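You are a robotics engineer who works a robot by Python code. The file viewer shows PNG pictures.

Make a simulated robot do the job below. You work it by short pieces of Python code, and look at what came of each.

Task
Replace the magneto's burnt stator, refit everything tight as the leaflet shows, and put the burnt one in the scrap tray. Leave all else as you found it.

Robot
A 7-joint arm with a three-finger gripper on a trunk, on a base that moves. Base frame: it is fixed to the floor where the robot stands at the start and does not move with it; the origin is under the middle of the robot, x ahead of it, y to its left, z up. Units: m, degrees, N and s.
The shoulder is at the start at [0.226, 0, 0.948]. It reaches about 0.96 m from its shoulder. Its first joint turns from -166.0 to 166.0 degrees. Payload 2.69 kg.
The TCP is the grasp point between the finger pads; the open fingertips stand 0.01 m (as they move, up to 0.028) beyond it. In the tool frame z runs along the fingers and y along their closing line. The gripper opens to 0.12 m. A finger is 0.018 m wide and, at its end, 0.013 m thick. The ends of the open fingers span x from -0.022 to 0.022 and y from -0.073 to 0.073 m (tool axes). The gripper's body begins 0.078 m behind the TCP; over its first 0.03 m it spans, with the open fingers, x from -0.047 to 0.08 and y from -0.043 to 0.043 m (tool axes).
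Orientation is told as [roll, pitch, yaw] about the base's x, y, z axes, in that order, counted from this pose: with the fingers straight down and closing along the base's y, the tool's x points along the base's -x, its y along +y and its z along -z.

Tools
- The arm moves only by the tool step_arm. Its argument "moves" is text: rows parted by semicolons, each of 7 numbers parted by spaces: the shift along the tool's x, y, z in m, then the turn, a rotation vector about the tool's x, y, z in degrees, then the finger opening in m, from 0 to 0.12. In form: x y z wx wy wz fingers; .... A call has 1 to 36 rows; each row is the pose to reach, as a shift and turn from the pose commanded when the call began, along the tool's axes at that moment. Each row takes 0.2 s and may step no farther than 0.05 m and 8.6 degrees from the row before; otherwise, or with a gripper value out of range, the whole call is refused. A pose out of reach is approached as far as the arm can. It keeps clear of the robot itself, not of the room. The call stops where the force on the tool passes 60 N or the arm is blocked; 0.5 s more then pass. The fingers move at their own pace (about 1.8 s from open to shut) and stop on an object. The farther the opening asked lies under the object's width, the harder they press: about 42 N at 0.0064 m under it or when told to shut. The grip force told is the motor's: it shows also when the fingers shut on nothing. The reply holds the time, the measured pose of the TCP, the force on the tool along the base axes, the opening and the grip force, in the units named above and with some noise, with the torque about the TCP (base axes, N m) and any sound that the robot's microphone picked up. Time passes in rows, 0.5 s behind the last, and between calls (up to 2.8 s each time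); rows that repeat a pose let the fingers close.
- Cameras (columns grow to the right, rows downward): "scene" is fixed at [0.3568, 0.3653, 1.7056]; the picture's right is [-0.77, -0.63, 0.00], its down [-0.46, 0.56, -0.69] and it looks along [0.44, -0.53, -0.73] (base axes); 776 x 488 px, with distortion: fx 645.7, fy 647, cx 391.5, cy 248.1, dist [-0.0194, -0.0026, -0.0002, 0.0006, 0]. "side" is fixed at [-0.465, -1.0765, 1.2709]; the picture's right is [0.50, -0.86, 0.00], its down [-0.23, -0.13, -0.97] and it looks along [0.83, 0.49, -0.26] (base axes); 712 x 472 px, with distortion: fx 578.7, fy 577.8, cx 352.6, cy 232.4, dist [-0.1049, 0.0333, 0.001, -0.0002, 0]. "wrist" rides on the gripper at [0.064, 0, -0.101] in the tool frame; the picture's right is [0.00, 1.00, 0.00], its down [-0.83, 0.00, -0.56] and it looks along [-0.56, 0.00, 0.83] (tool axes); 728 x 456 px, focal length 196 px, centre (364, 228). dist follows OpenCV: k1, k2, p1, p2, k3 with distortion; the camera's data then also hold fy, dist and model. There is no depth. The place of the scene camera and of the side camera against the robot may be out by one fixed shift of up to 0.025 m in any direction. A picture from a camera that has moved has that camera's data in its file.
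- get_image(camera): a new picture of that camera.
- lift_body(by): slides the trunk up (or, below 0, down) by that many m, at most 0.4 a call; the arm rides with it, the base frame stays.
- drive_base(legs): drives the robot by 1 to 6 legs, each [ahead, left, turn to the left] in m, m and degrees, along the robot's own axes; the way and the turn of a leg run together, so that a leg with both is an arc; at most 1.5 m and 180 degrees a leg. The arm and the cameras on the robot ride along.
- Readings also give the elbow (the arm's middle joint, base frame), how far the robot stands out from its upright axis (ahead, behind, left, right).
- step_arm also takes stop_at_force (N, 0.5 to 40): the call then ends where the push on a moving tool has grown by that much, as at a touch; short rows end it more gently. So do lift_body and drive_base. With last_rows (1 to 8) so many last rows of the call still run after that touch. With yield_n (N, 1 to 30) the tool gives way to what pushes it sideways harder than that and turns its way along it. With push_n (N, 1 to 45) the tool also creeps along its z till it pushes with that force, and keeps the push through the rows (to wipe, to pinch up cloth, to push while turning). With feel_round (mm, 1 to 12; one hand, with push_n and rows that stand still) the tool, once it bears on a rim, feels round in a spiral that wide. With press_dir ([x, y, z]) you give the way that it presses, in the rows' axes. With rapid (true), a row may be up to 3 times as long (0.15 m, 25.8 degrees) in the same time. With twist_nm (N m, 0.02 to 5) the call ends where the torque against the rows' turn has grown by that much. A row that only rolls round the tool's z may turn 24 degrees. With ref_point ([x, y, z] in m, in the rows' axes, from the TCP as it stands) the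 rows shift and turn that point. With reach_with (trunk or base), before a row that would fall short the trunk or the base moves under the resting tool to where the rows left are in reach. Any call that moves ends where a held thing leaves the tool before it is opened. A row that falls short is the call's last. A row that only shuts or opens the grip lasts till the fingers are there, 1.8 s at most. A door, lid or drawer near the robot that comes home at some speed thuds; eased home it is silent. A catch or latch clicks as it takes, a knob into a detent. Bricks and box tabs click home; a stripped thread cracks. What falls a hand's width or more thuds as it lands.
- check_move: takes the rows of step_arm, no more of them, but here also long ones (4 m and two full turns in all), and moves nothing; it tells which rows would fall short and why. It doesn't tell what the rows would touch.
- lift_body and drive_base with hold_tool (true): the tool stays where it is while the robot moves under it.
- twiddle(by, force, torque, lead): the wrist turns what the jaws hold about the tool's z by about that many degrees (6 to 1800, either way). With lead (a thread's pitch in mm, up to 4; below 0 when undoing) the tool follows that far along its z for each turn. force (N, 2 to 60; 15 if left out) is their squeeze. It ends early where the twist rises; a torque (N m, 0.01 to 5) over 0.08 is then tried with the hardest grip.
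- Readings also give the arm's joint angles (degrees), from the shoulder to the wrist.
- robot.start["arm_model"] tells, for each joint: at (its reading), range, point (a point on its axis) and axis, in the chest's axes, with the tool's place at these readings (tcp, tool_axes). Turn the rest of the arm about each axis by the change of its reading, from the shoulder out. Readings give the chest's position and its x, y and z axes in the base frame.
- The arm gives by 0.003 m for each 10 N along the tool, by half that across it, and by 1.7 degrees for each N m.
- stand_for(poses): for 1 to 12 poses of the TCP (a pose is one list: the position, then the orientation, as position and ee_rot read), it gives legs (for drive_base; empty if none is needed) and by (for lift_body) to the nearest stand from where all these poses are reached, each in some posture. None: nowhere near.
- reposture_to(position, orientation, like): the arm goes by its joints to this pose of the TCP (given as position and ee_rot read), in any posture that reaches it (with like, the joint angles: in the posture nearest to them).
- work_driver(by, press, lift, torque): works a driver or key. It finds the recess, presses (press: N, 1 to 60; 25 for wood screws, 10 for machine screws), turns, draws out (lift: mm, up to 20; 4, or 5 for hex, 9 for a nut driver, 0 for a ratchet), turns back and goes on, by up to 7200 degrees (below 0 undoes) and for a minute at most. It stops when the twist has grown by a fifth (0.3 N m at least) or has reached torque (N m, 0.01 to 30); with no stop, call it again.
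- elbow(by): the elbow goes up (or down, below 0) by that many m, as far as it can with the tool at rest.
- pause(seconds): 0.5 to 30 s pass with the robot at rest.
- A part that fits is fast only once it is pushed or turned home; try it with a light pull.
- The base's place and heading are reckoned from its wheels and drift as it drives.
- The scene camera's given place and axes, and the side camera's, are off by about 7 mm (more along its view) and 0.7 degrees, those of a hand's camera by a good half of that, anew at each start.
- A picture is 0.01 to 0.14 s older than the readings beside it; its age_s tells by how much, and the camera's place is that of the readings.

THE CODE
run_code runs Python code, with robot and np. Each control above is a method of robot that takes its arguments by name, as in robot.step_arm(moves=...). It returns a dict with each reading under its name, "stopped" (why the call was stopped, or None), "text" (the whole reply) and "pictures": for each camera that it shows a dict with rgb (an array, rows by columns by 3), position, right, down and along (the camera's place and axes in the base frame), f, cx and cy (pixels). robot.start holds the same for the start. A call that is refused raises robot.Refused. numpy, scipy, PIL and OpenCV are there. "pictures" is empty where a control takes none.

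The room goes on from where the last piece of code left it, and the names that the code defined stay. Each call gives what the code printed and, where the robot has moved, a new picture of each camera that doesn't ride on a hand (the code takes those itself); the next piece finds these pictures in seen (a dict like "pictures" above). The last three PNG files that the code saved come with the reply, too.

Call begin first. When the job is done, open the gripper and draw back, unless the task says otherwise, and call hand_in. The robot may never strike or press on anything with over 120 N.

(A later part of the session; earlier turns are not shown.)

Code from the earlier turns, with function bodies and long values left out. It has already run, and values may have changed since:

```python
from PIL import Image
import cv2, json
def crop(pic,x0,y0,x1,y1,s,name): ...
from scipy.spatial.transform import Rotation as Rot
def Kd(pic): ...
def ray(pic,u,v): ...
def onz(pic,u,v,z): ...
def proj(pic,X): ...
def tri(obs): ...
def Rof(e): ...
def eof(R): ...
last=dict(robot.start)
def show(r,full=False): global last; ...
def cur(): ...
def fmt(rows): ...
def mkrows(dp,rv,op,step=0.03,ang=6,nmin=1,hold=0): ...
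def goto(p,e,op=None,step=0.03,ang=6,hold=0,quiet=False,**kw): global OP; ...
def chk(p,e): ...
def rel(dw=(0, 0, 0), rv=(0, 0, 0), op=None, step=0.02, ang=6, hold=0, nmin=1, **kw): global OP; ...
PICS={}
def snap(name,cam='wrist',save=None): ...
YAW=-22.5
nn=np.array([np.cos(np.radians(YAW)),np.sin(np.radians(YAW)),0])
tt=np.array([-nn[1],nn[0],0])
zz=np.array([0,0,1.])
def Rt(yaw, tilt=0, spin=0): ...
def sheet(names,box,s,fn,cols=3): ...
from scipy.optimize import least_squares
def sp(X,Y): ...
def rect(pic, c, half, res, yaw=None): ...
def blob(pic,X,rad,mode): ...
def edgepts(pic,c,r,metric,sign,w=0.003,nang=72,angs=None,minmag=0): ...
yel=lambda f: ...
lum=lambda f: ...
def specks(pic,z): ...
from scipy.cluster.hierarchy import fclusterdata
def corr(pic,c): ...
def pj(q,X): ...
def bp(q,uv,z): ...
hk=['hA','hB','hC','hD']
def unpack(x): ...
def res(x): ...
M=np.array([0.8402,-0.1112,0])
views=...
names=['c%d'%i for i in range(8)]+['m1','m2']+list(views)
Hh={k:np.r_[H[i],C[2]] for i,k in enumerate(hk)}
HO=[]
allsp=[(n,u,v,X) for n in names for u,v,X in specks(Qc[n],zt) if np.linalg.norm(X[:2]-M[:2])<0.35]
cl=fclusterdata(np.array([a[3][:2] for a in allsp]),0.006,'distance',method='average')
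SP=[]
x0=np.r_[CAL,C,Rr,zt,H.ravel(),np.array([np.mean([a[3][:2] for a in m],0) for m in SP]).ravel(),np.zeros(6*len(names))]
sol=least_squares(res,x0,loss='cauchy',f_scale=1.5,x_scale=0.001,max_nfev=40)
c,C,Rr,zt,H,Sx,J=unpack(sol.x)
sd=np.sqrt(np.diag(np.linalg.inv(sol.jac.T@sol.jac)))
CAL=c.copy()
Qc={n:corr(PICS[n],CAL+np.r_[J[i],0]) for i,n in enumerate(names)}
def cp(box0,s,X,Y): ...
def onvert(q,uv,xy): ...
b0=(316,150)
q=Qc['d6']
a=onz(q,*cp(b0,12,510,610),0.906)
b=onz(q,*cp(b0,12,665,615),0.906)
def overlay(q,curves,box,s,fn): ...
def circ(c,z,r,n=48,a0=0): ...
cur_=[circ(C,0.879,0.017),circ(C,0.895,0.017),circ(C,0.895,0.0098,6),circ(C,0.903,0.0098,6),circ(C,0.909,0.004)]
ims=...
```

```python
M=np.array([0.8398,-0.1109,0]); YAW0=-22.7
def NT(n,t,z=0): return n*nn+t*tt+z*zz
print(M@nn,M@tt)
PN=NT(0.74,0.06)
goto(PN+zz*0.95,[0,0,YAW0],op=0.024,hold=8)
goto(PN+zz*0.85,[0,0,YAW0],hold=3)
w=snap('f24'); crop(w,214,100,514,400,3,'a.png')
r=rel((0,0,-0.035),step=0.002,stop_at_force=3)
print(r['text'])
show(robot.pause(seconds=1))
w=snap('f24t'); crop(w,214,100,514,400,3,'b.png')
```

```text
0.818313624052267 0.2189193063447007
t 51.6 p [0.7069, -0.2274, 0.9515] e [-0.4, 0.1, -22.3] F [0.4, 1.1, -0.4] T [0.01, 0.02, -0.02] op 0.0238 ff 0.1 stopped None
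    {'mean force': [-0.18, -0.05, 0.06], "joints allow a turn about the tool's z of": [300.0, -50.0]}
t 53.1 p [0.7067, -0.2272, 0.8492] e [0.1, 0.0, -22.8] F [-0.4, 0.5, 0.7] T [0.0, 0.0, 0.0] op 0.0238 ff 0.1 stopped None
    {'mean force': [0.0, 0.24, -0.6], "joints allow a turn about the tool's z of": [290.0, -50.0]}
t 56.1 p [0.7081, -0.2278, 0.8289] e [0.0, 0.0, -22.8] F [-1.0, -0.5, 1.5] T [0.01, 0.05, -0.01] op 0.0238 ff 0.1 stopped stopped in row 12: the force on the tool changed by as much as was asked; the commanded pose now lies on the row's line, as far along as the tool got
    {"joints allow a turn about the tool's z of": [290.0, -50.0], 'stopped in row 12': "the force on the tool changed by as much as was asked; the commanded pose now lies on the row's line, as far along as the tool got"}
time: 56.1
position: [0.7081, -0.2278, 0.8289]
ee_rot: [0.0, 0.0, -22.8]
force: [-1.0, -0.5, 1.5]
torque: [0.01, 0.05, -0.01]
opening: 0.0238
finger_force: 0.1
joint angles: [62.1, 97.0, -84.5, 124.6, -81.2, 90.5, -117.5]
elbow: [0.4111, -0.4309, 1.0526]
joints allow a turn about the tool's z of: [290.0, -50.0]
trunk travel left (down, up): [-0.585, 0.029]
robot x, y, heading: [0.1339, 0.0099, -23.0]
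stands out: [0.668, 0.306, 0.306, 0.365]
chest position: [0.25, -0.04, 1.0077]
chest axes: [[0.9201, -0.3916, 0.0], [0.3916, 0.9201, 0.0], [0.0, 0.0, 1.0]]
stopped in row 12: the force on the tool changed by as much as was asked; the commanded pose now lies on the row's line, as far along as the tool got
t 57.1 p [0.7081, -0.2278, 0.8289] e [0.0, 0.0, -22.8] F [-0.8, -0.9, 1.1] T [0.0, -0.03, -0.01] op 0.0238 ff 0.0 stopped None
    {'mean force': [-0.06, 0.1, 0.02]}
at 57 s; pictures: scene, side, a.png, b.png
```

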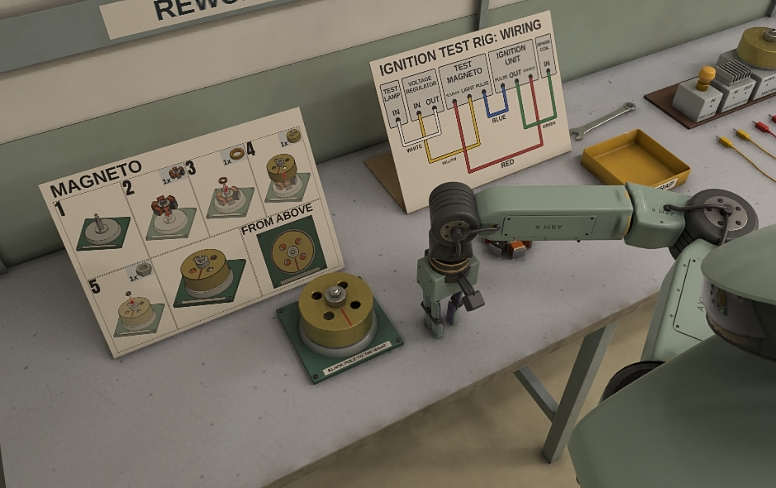

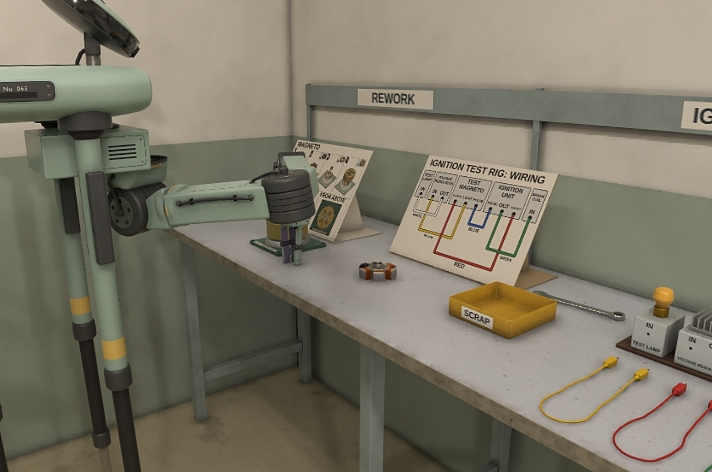

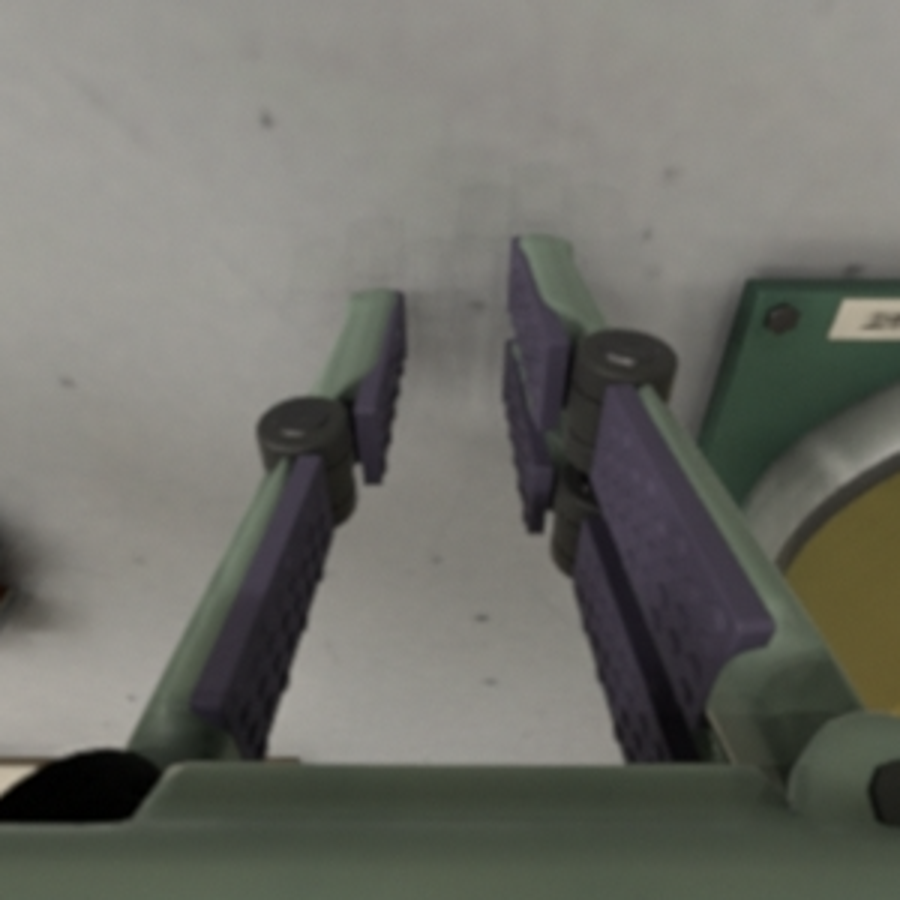

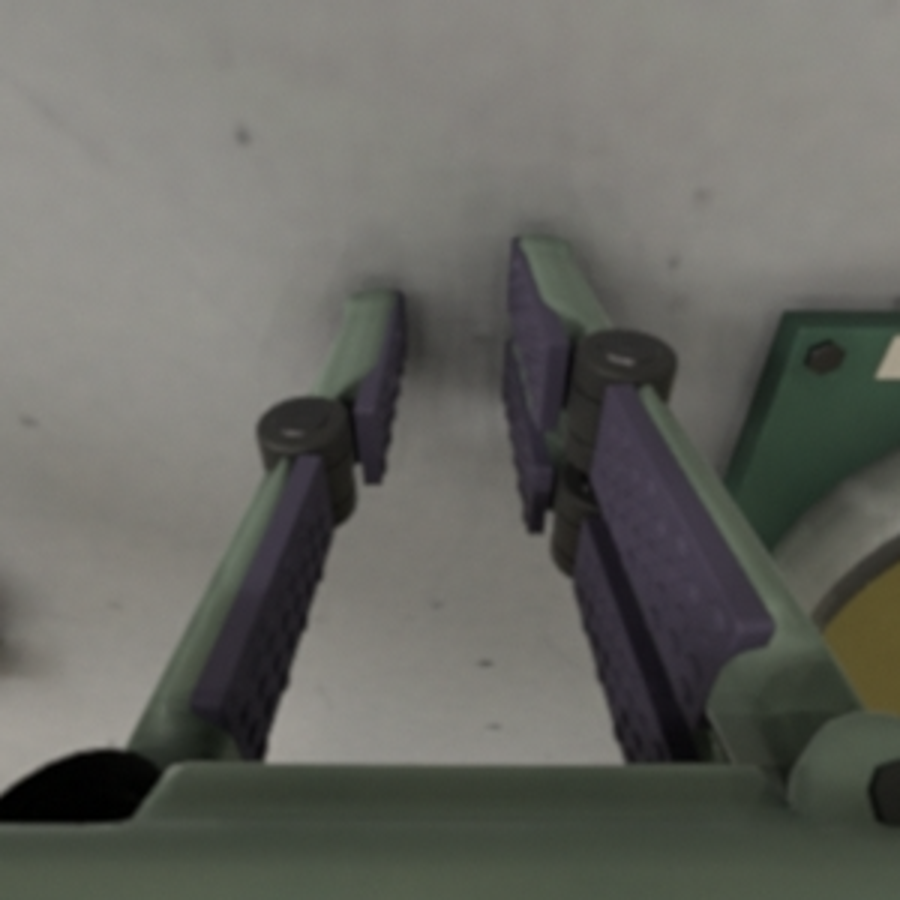

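```python
rel((0,0,-0.001),hold=4)
def fine(p,e,tol=0.0005,n=3,**kw):
    for i in range(n):
        d=np.array(p)-np.array(last['position'])
        Re=Rof(e) if np.ndim(e)==1 else e
        a=np.linalg.norm(Rot.from_matrix(cur()[1].T@Re).as_rotvec(degrees=True))
        if np.abs(d).max()<tol and a<0.35: break
        goto(p,e,hold=2,quiet=True,**kw)
    show(last)
goto(PN+zz*0.97,[0,0,YAW0],quiet=True)
goto(M+zz*0.97,[0,0,YAW0],hold=2,quiet=True)
goto(M+zz*0.942,[0,0,YAW0],step=0.01,hold=2)
fine(M+zz*0.942,[0,0,YAW0])
w=snap('n0'); crop(w,304,150,424,270,8,'a.png')
```

```text
t 58.1 p [0.7078, -0.2275, 0.8289] e [0.0, 0.0, -22.8] F [0.4, -0.7, 3.9] T [0.02, 0.01, -0.01] op 0.0238 ff 0.1 stopped None
    {'mean force': [0.57, -0.74, 2.44], "joints allow a turn about the tool's z of": [290.0, -50.0]}
t 62.3 p [0.8392, -0.1114, 0.9434] e [0.1, 0.3, -22.8] F [1.0, 0.3, 0.0] T [-0.03, -0.01, 0.0] op 0.0238 ff 0.0 stopped None
    {'mean force': [0.33, -0.39, -0.43], "joints allow a turn about the tool's z of": [290.0, -60.0]}
t 64.4 p [0.8395, -0.1118, 0.9418] e [0.0, 0.0, -22.3] F [-0.7, 0.3, -0.2] T [0.0, 0.03, 0.02] op 0.0238 ff 0.0 stopped None
    {'mean force': [0.07, -0.02, 0.24], "joints allow a turn about the tool's z of": [290.0, -60.0]}
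at 64 s; pictures: scene, side, a.png
```

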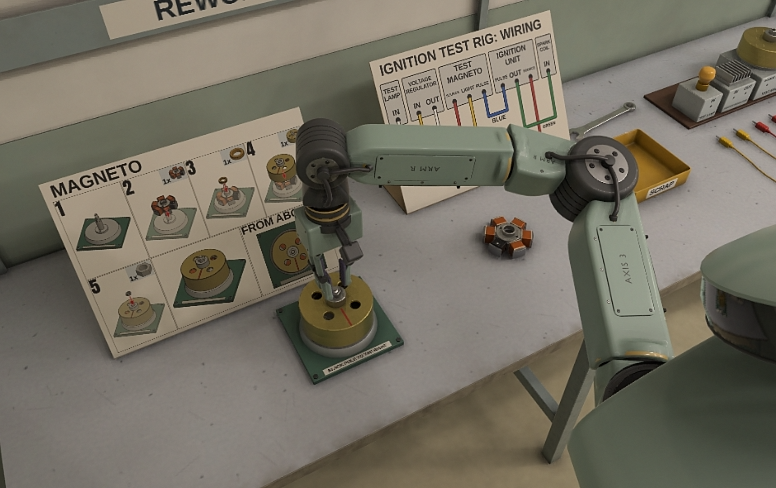

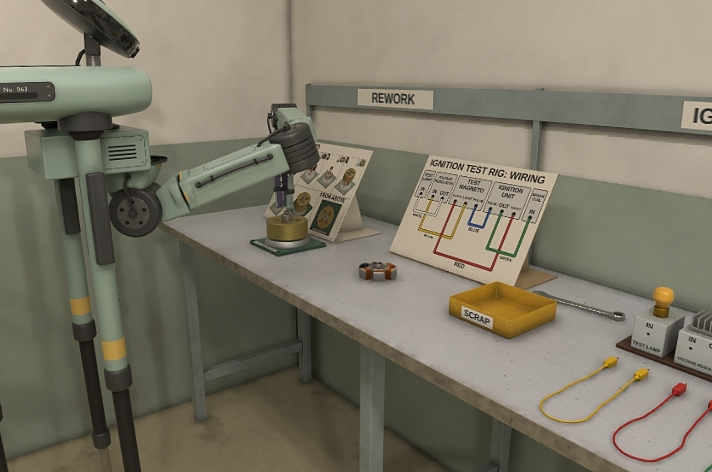

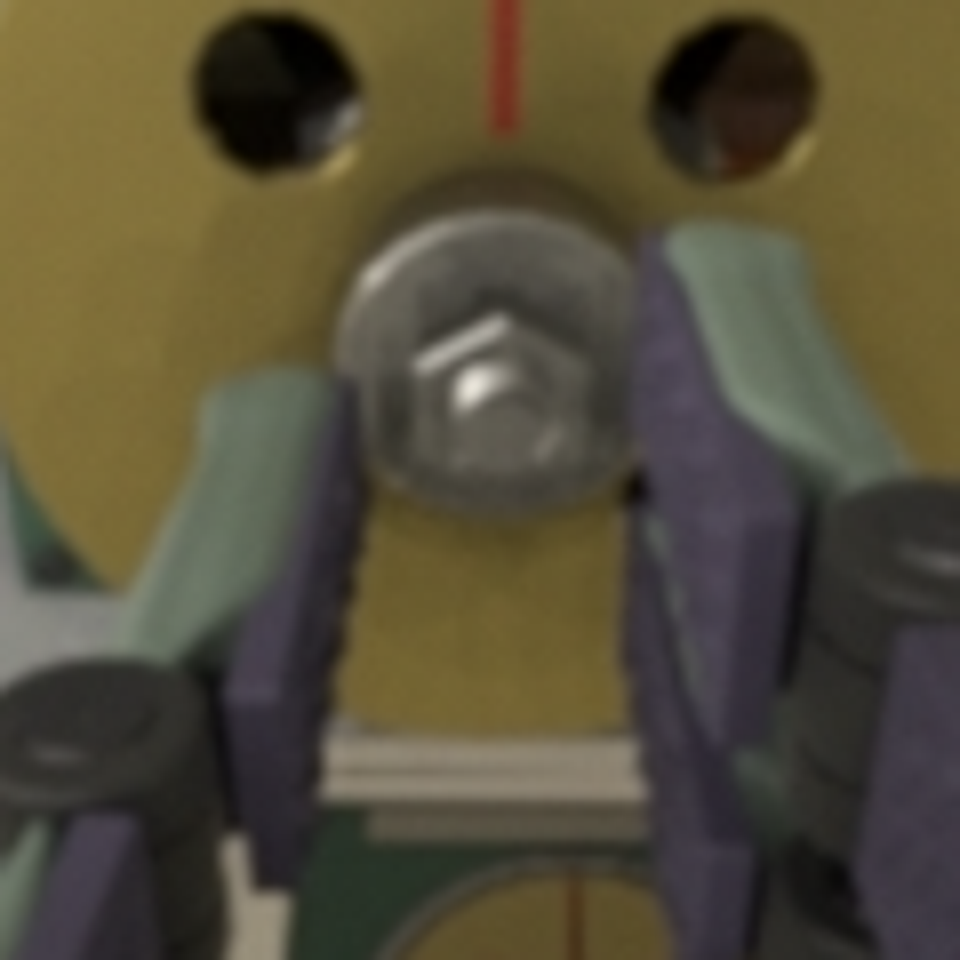

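```python
goto(M+zz*0.928,[0,0,YAW0],step=0.003,hold=1,stop_at_force=4)
r=rel((0,0,-0.012),step=0.001,stop_at_force=3)
show(robot.pause(seconds=1))
w=snap('n1'); crop(w,304,150,424,270,8,'a.png')
```

```text
t 65.9 p [0.8396, -0.1115, 0.9288] e [0.1, 0.0, -22.9] F [-0.6, -0.3, 0.2] T [-0.02, 0.04, 0.01] op 0.0238 ff 0.1 stopped None
    {"joints allow a turn about the tool's z of": [290.0, -60.0]}
t 68.4 p [0.8392, -0.1105, 0.9212] e [0.1, 0.0, -22.9] F [0.3, 0.3, -0.1] T [0.0, 0.04, -0.03] op 0.0238 ff 0.0 stopped stopped in row 10: the force on the tool changed by as much as was asked; the commanded pose now lies on the row's line, as far along as the tool got
    {"joints allow a turn about the tool's z of": [290.0, -60.0], 'stopped in row 10': "the force on the tool changed by as much as was asked; the commanded pose now lies on the row's line, as far along as the tool got"}
t 69.4 p [0.8392, -0.1104, 0.9212] e [0.1, 0.0, -22.9] F [-0.4, -0.2, 0.8] T [-0.03, 0.01, -0.01] op 0.0238 ff 0.0 stopped None
    {'mean force': [-0.11, -0.06, -0.05]}
at 69 s; pictures: scene, side, a.png
```

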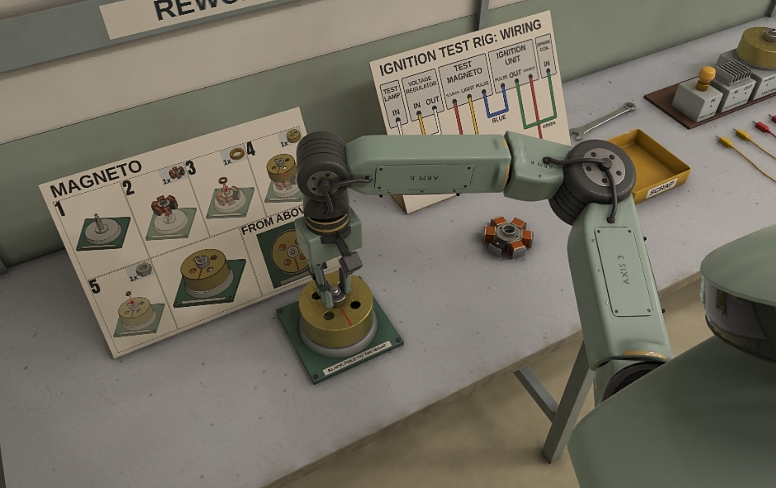

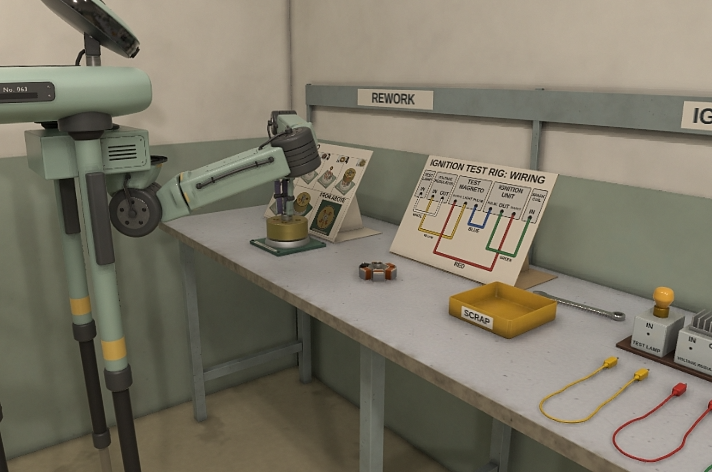

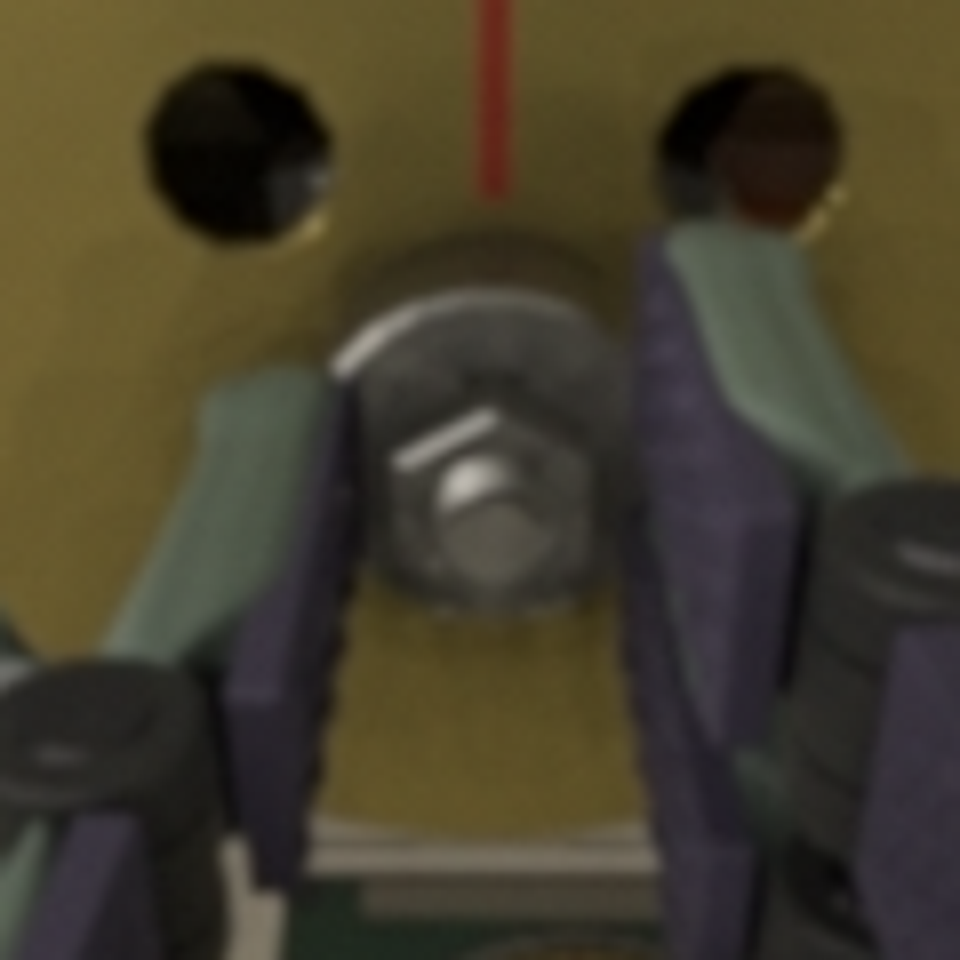

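```python
goto(M+zz*0.926,[0,0,YAW0],op=0.028,hold=3,quiet=True)
goto(M+zz*0.926,[0,0,YAW0-120],ang=8,hold=2)
fine(M+zz*0.9225,[0,0,YAW0-120])
w=snap('n2'); crop(w,304,150,424,270,8,'a.png')
rel(op=0.0145,hold=5)
print(last['joint angles'])
w=snap('n3'); crop(w,304,150,424,270,8,'b.png')
```

```text
t 73.7 p [0.8417, -0.1114, 0.9263] e [0.1, -0.4, -142.2] F [-0.3, -0.2, -0.2] T [-0.03, 0.0, -0.02] op 0.0278 ff 0.0 stopped None
    {'mean force': [0.34, 0.12, 0.13], "joints allow a turn about the tool's z of": [170.0, -180.0]}
t 75.1 p [0.8399, -0.1112, 0.9228] e [0.0, 0.1, -142.7] F [0.3, -0.1, 0.1] T [0.0, -0.02, -0.02] op 0.0278 ff 0.0 stopped None
    {'mean force': [0.18, -0.2, 0.18], "joints allow a turn about the tool's z of": [170.0, -180.0]}
t 76.7 p [0.8402, -0.1115, 0.924] e [0.1, 0.2, -142.8] F [1.6, -2.0, 0.1] T [0.0, -0.02, 0.01] op 0.0172 ff 15.1 stopped None
    {'mean force': [1.27, -1.63, 0.37], "joints allow a turn about the tool's z of": [170.0, -180.0]}
[33.1, 110.6, -85.0, 99.1, -69.0, 91.2, 7.0]
at 77 s; pictures: scene, side, a.png, b.png
```

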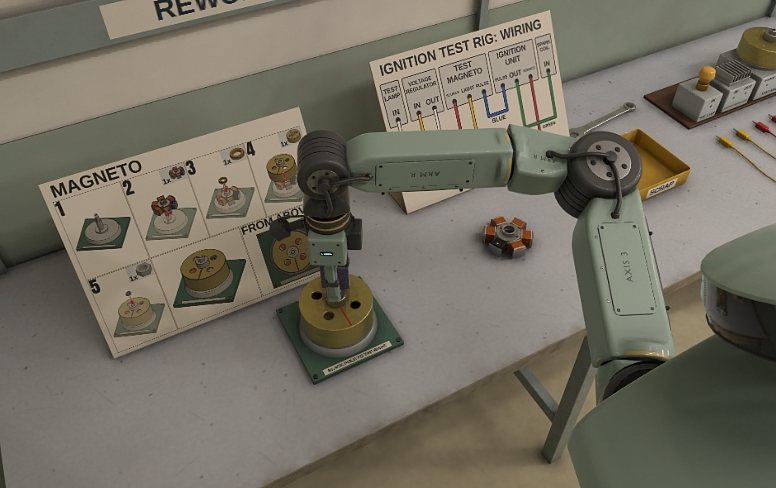

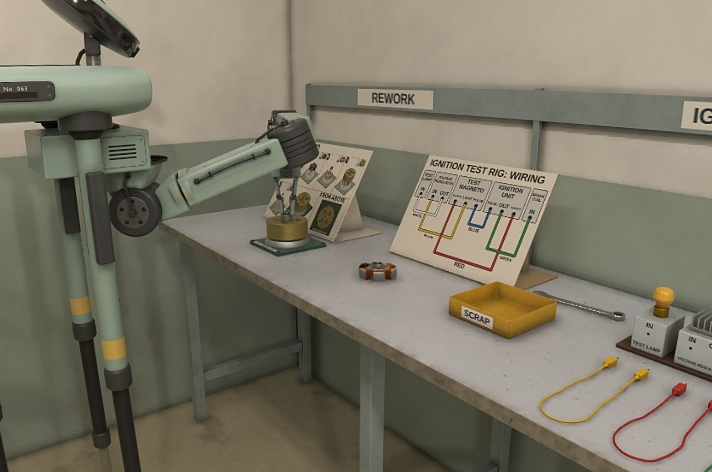

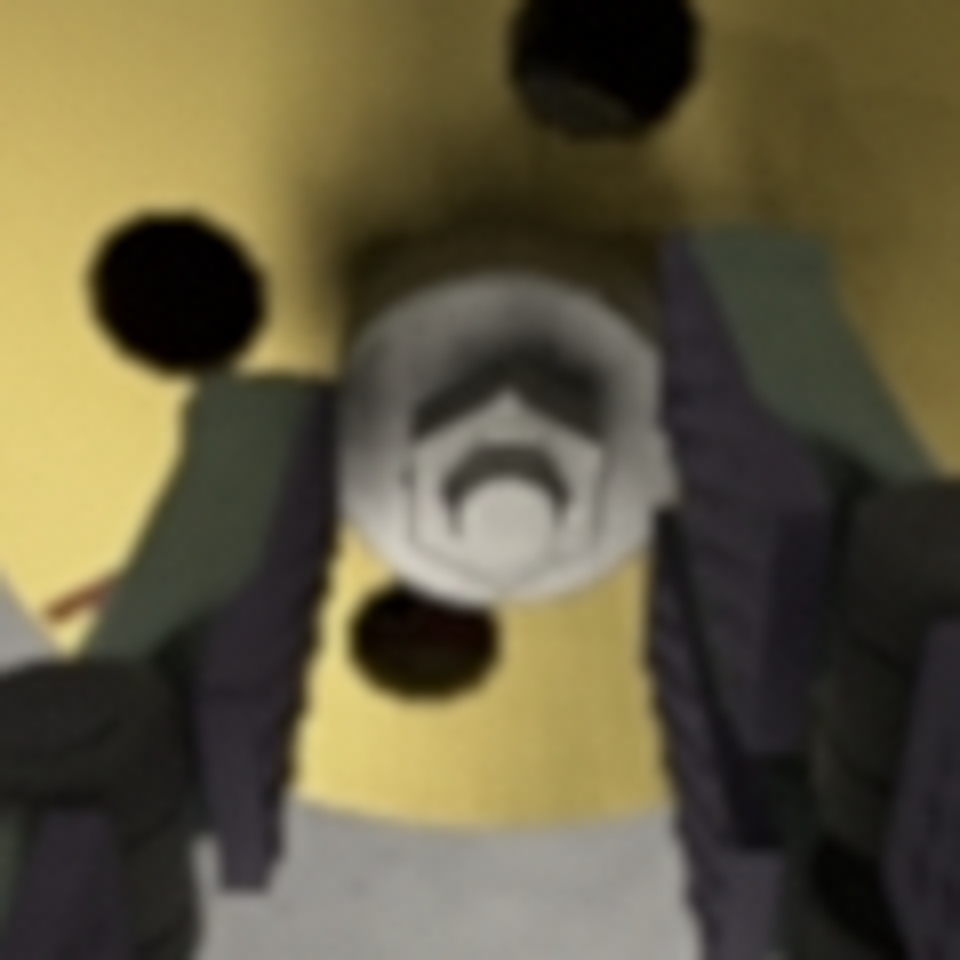

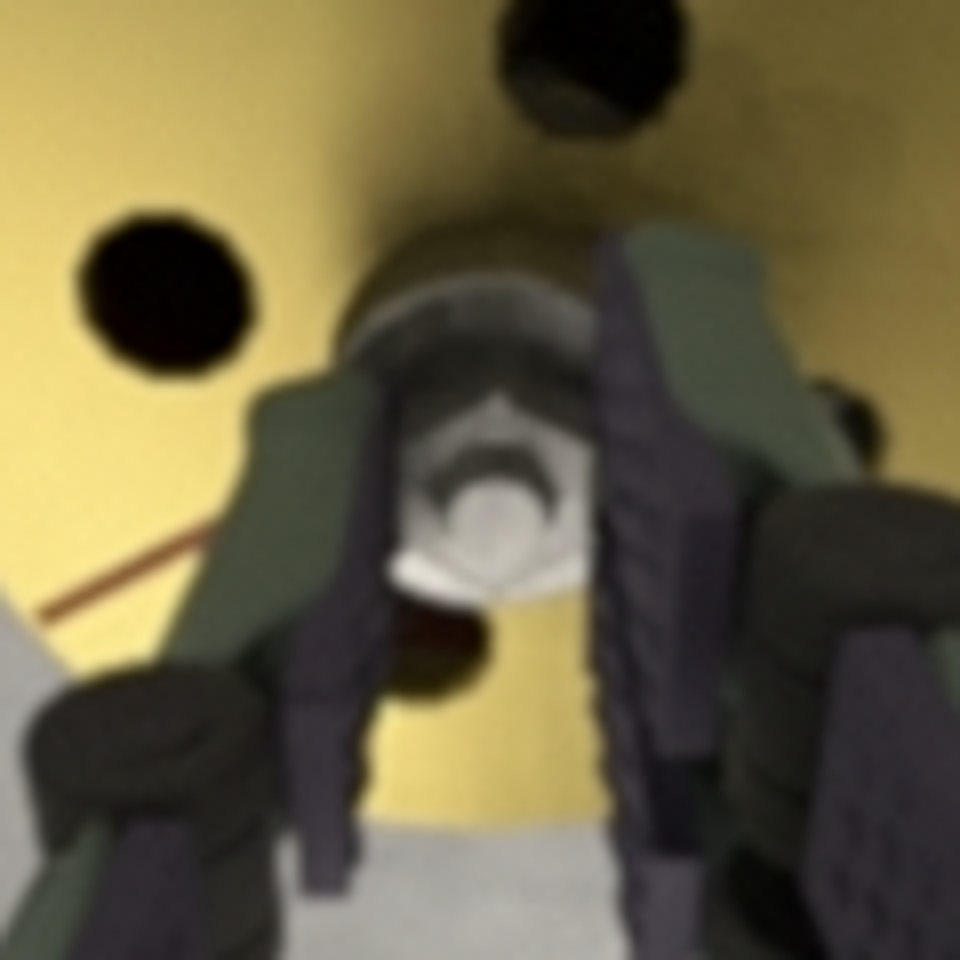

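```python
rel(op=0.024,hold=3)
rel((0.0002,-0.0003,-0.0012),hold=3)
rel(op=0.0,hold=6)
for i in range(4):
    r=rel(rv=(0,0,-3),ang=1,hold=2,twist_nm=1.0)
    if r['stopped']: break
w=snap('n4'); crop(w,304,150,424,270,8,'a.png')
```

```text
t 77.9 p [0.8396, -0.1093, 0.9235] e [0.1, 0.2, -142.8] F [0.5, 0.5, 0.3] T [-0.03, -0.01, 0.02] op 0.0233 ff 0.1 stopped None
    {'mean force': [0.58, -0.32, 0.41], "joints allow a turn about the tool's z of": [170.0, -180.0]}
t 78.8 p [0.8397, -0.1117, 0.9231] e [0.1, 0.2, -142.8] F [0.1, 0.6, -0.5] T [-0.03, 0.02, 0.02] op 0.0233 ff 0.0 stopped None
    {'mean force': [0.12, -0.26, -0.13], "joints allow a turn about the tool's z of": [170.0, -180.0]}
t 81.4 p [0.8403, -0.1116, 0.9219] e [0.2, 0.3, -142.8] F [1.5, -1.3, 0.0] T [-0.04, -0.06, -0.08] op 0.0173 ff 41.9 stopped None
    {'mean force': [1.18, -1.21, 0.01], "joints allow a turn about the tool's z of": [170.0, -180.0]}
t 82.9 p [0.84, -0.1117, 0.9219] e [0.3, 0.2, -140.6] F [1.9, -2.1, -0.2] T [0.02, 0.03, -0.41] op 0.0177 ff 41.6 stopped None
    {'mean force': [1.6, -2.28, -0.08], "joints allow a turn about the tool's z of": [170.0, -180.0]}
t 84.0 p [0.8398, -0.112, 0.9219] e [0.1, 0.4, -137.7] F [1.9, -2.5, 0.0] T [-0.02, 0.01, -0.47] op 0.0179 ff 42.0 stopped None
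    {'mean force': [1.08, -2.46, -0.17], "joints allow a turn about the tool's z of": [170.0, -170.0]}
t 85.1 p [0.8402, -0.1125, 0.9222] e [0.1, 0.2, -134.2] F [1.7, -2.9, -0.5] T [-0.07, -0.01, -0.12] op 0.018 ff 42.2 stopped None
    {'mean force': [1.94, -1.72, 0.23], "joints allow a turn about the tool's z of": [180.0, -170.0]}
t 86.2 p [0.8403, -0.1106, 0.9236] e [0.0, 0.2, -131.3] F [0.0, 0.8, -0.2] T [0.0, -0.02, -0.22] op 0.0174 ff 41.3 stopped None
    {'mean force': [0.49, 0.77, 0.26], "joints allow a turn about the tool's z of": [180.0, -170.0]}
at 86 s; pictures: scene, side, a.png
```

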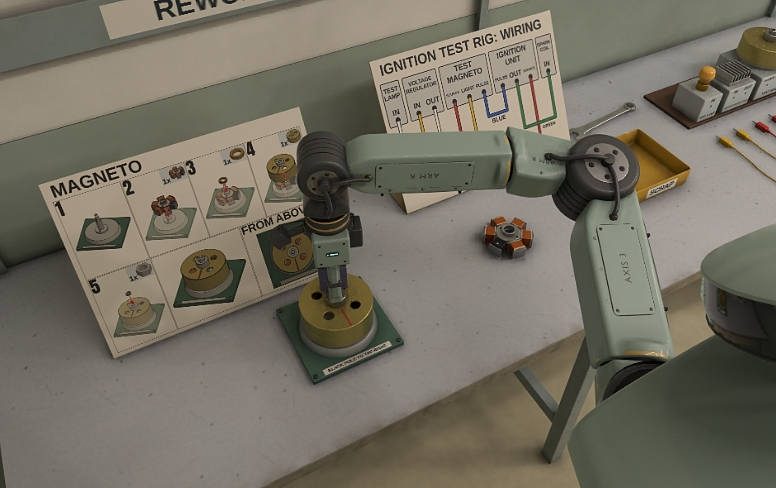

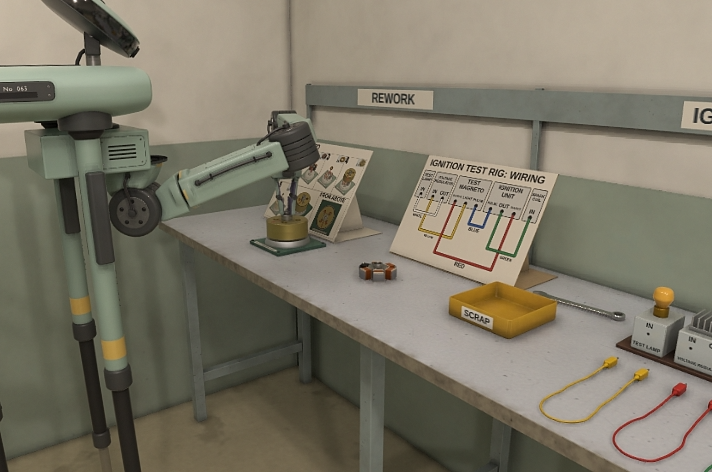

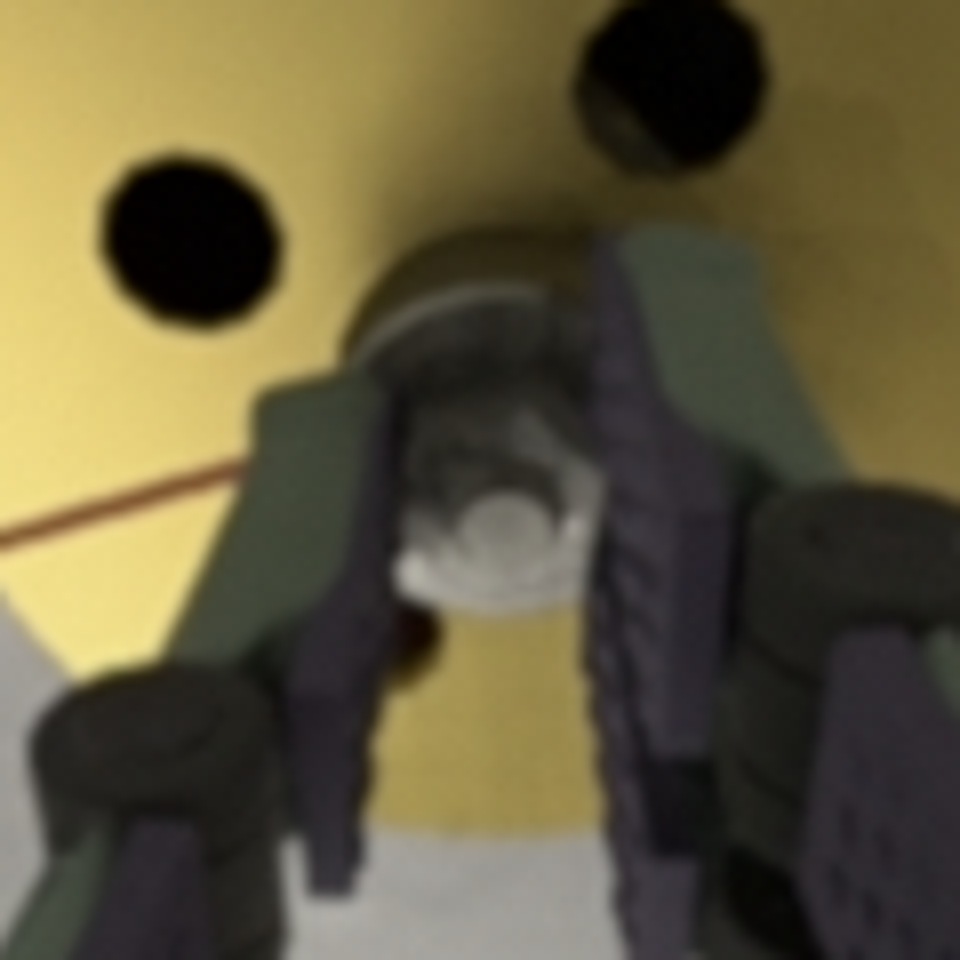

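```python
ims=[]
for i in range(8):
    r=rel(rv=(0,0,-4),ang=1,hold=2,twist_nm=1.2)
    w=snap('nn%d'%i); ims.append('nn%d'%i)
    if r['stopped']: break
sheet(ims,(336,185,396,245),7,'a.png',4)
```

```text
t 87.5 p [0.84, -0.1106, 0.9235] e [0.0, 0.1, -127.0] F [0.1, 1.0, 0.4] T [0.02, -0.03, -0.22] op 0.0174 ff 41.7 stopped None
    {'mean force': [1.79, 1.35, 0.51], "joints allow a turn about the tool's z of": [180.0, -160.0]}
t 88.8 p [0.8398, -0.1107, 0.9235] e [0.0, 0.0, -123.0] F [-0.4, 0.2, -0.3] T [-0.02, -0.01, -0.21] op 0.0174 ff 41.7 stopped None
    {'mean force': [-0.38, -0.03, 0.33], "joints allow a turn about the tool's z of": [190.0, -160.0]}
t 90.1 p [0.8396, -0.1109, 0.9219] e [0.0, 0.2, -119.3] F [0.0, 0.7, 0.2] T [0.03, 0.02, -0.22] op 0.0174 ff 41.8 stopped None
    {'mean force': [-0.44, 0.04, 0.02], "joints allow a turn about the tool's z of": [190.0, -160.0]}
t 91.4 p [0.8396, -0.1111, 0.9219] e [-0.2, 0.1, -115.3] F [-0.1, 0.7, 0.4] T [0.02, 0.0, -0.22] op 0.0174 ff 41.9 stopped None
    {'mean force': [-0.39, 0.96, 0.19], "joints allow a turn about the tool's z of": [200.0, -150.0]}
t 92.7 p [0.8395, -0.1111, 0.9219] e [0.1, -0.1, -111.4] F [0.0, 0.2, 0.8] T [0.02, 0.03, -0.17] op 0.0174 ff 42.1 stopped None
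    {'mean force': [-0.29, 0.44, -0.24], "joints allow a turn about the tool's z of": [200.0, -150.0]}
t 94.0 p [0.8395, -0.1112, 0.9219] e [0.0, 0.0, -107.3] F [-0.3, -0.1, 0.5] T [0.02, 0.04, -0.22] op 0.0174 ff 41.1 stopped None
    {'mean force': [0.02, -0.09, 0.24], "joints allow a turn about the tool's z of": [200.0, -140.0]}
t 95.3 p [0.8395, -0.1114, 0.9219] e [0.0, -0.1, -103.3] F [0.4, -0.4, 0.1] T [0.0, 0.04, -0.17] op 0.0174 ff 41.6 stopped None
    {'mean force': [-0.25, 0.11, 0.21], "joints allow a turn about the tool's z of": [210.0, -140.0]}
t 96.6 p [0.8403, -0.112, 0.9218] e [0.0, -0.1, -99.2] F [-0.9, -0.1, -0.4] T [0.01, 0.07, -0.17] op 0.0174 ff 41.3 stopped None
    {'mean force': [-0.16, 0.01, 0.31], "joints allow a turn about the tool's z of": [210.0, -140.0]}
at 97 s; pictures: scene, side, a.png
```

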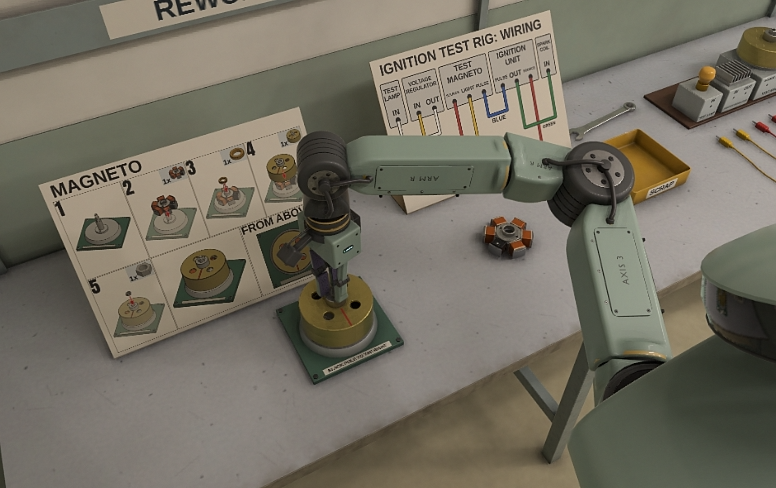

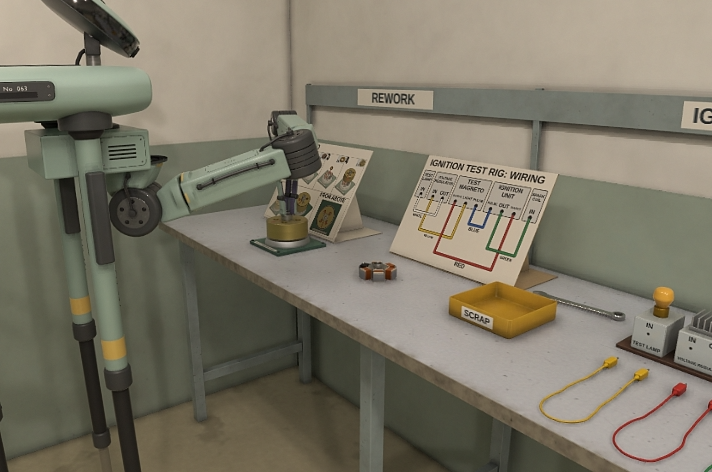

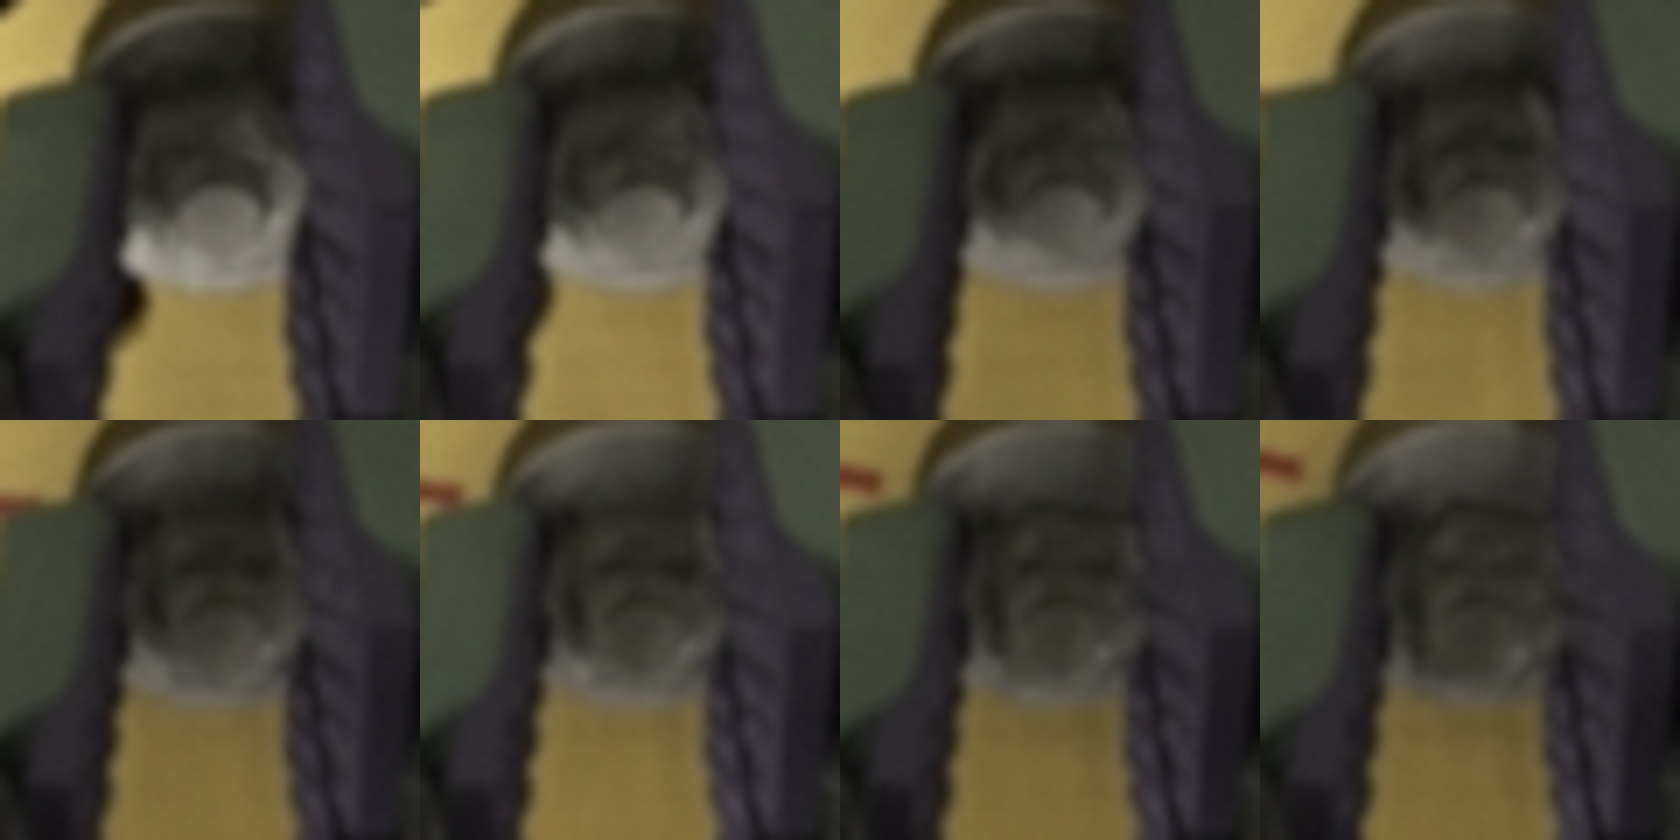

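```python
rel(op=0.03,hold=4)
goto(M+zz*0.94,[0,0,last['ee_rot'][2]],quiet=True)
goto(M+zz*0.935,[0,0,YAW0-150],op=0.05,ang=8,hold=3)
def Q(name): return corr(PICS[name],CAL)
def topview(name,c,half=0.02,res=0.00005,fn='a.png',curves=()):
    im,G=rect(Q(name),c,half,res)
    im=np.ascontiguousarray(im)
    n=im.shape[0]
    for cv_ in curves:
        d=np.array(cv_)-np.array(c); uv=np.stack([-(d@tt)/res+(n-1)/2,-(d@nn)/res+(n-1)/2],1)
        cv2.polylines(im,[np.round(uv*8).astype(np.int32)],False,(0,255,255),1,cv2.LINE_AA,3)
    if fn: Image.fromarray(im).save(fn)
    return im
snap('n5')
Image.fromarray(np.hstack([topview('n2',M+0.903*zz,fn=None),topview('n5',M+0.903*zz,fn=None)])).save('a.png')
```

```text
t 98.2 p [0.8404, -0.112, 0.9219] e [-0.1, -0.1, -98.7] F [0.5, 0.7, 0.4] T [0.01, -0.05, -0.03] op 0.0299 ff 0.0 stopped None
    {'mean force': [0.19, 0.13, 0.48], "joints allow a turn about the tool's z of": [210.0, -140.0]}
t 101.7 p [0.8386, -0.1112, 0.9347] e [-0.3, 0.4, -172.9] F [0.3, 0.0, 0.2] T [0.02, 0.02, 0.02] op 0.0501 ff 0.1 stopped None
    {'mean force': [-0.32, -0.13, 0.37], "joints allow a turn about the tool's z of": [140.0, -210.0]}
at 102 s; pictures: scene, side, a.png
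```

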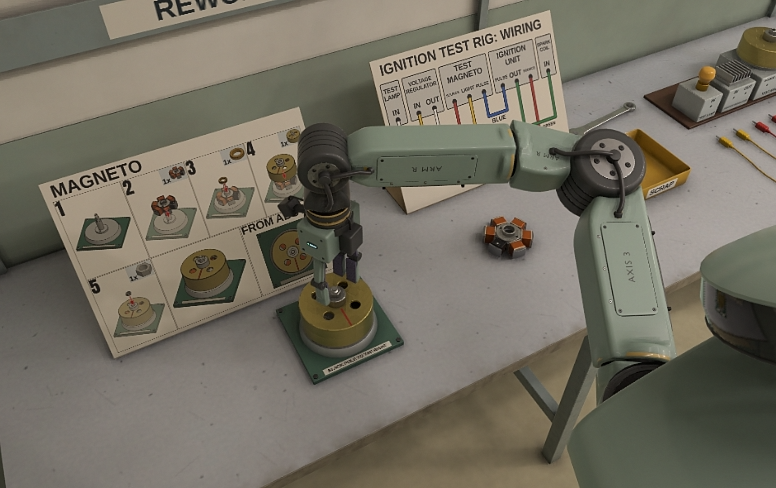

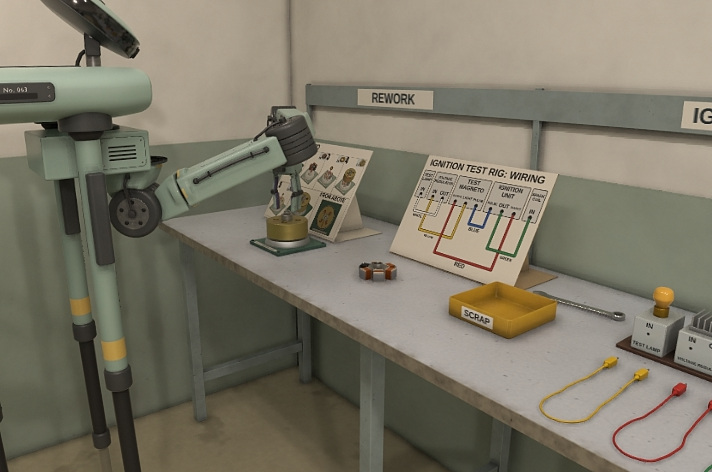

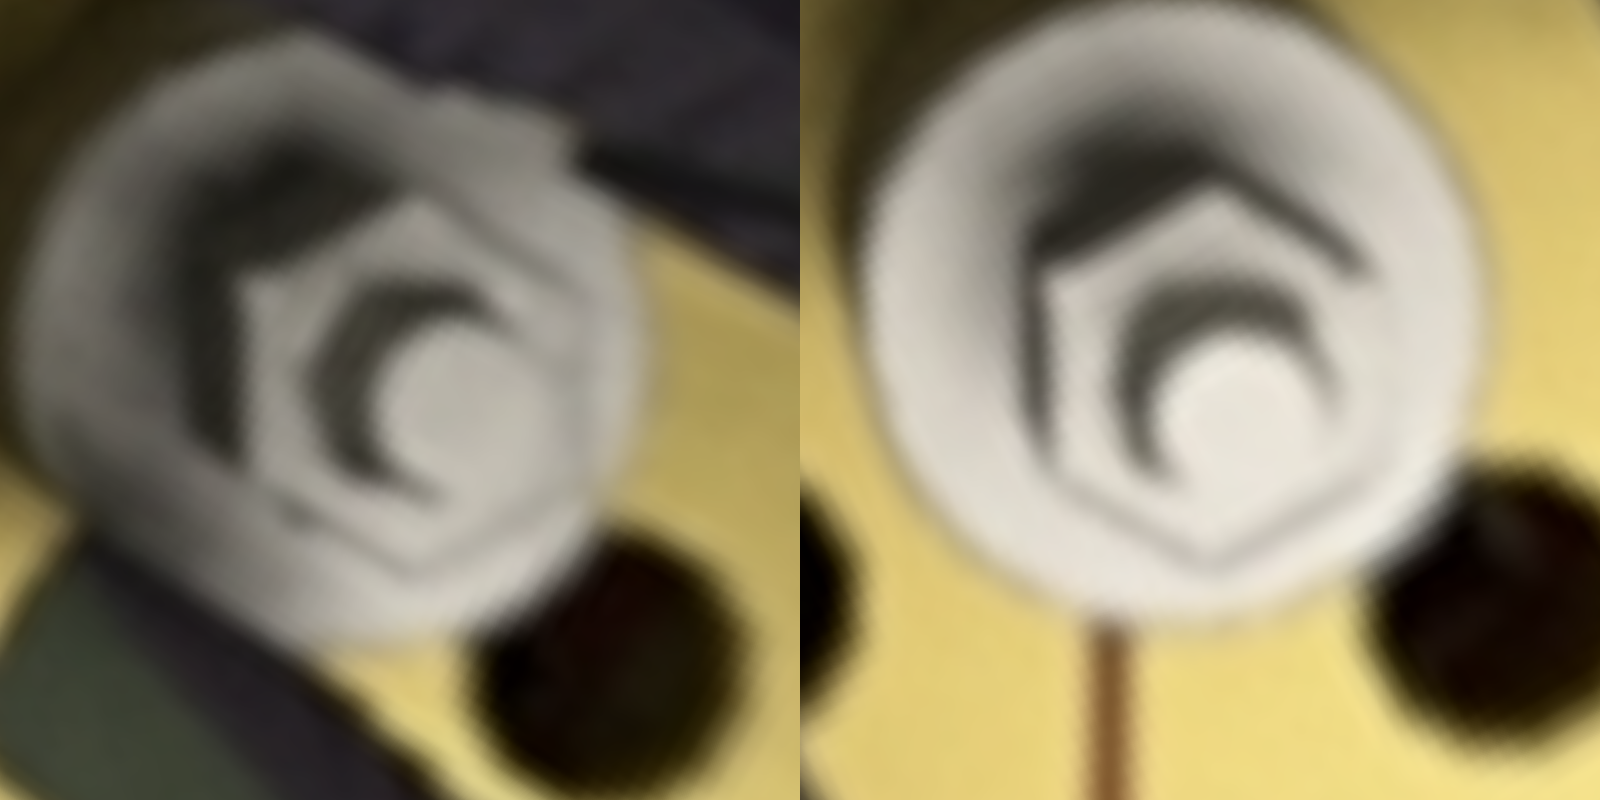

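```python
M2=np.array([0.8400,-0.1113,0])
goto(M2+zz*0.93,[0,0,YAW0-120],op=0.028,hold=2,quiet=True)
goto(M2+zz*0.922,[0,0,YAW0-120],step=0.003,hold=2,quiet=True)
fine(M2+zz*0.922,[0,0,YAW0-120],tol=0.0007)
r=show(robot.twiddle(by=-100,force=60,torque=1.5,lead=-1.5),True)
OP=last['opening']
snap('n6')
Image.fromarray(np.hstack([topview('n2',M+0.903*zz,fn=None),topview('n6',M+0.903*zz,fn=None)])).save('a.png')
```

```text
t 104.5 p [0.8402, -0.1117, 0.9217] e [0.1, 0.0, -142.8] F [-0.5, -0.3, -0.3] T [-0.02, -0.01, -0.02] op 0.028 ff 0.0 stopped None
    {'mean force': [0.22, 0.17, -0.45], "joints allow a turn about the tool's z of": [170.0, -180.0]}
time: 111.7
position: [0.84, -0.1122, 0.9227]
ee_rot: [-0.2, -0.1, -42.9]
force: [-0.3, -0.6, -0.2]
mean force: [-0.28, 0.14, -0.06]
torque: [0.0, 0.01, -0.01]
opening: 0.0272
finger_force: 0.1
joint angles: [31.6, 101.3, -77.5, 99.0, -76.7, 100.4, -90.3]
elbow: [0.5748, -0.3473, 1.0874]
trunk travel left (down, up): [-0.583, 0.03]
robot x, y, heading: [0.1339, 0.0099, -23.0]
stands out: [0.747, 0.306, 0.306, 0.306]
chest position: [0.2512, -0.0397, 1.0079]
chest axes: [[0.9201, -0.3916, 0.0], [0.3916, 0.9201, 0.0], [0.0, 0.0, 1.0]]
fingers rolled: -100.0
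strokes: 2
at 112 s; pictures: scene, side, a.png
```

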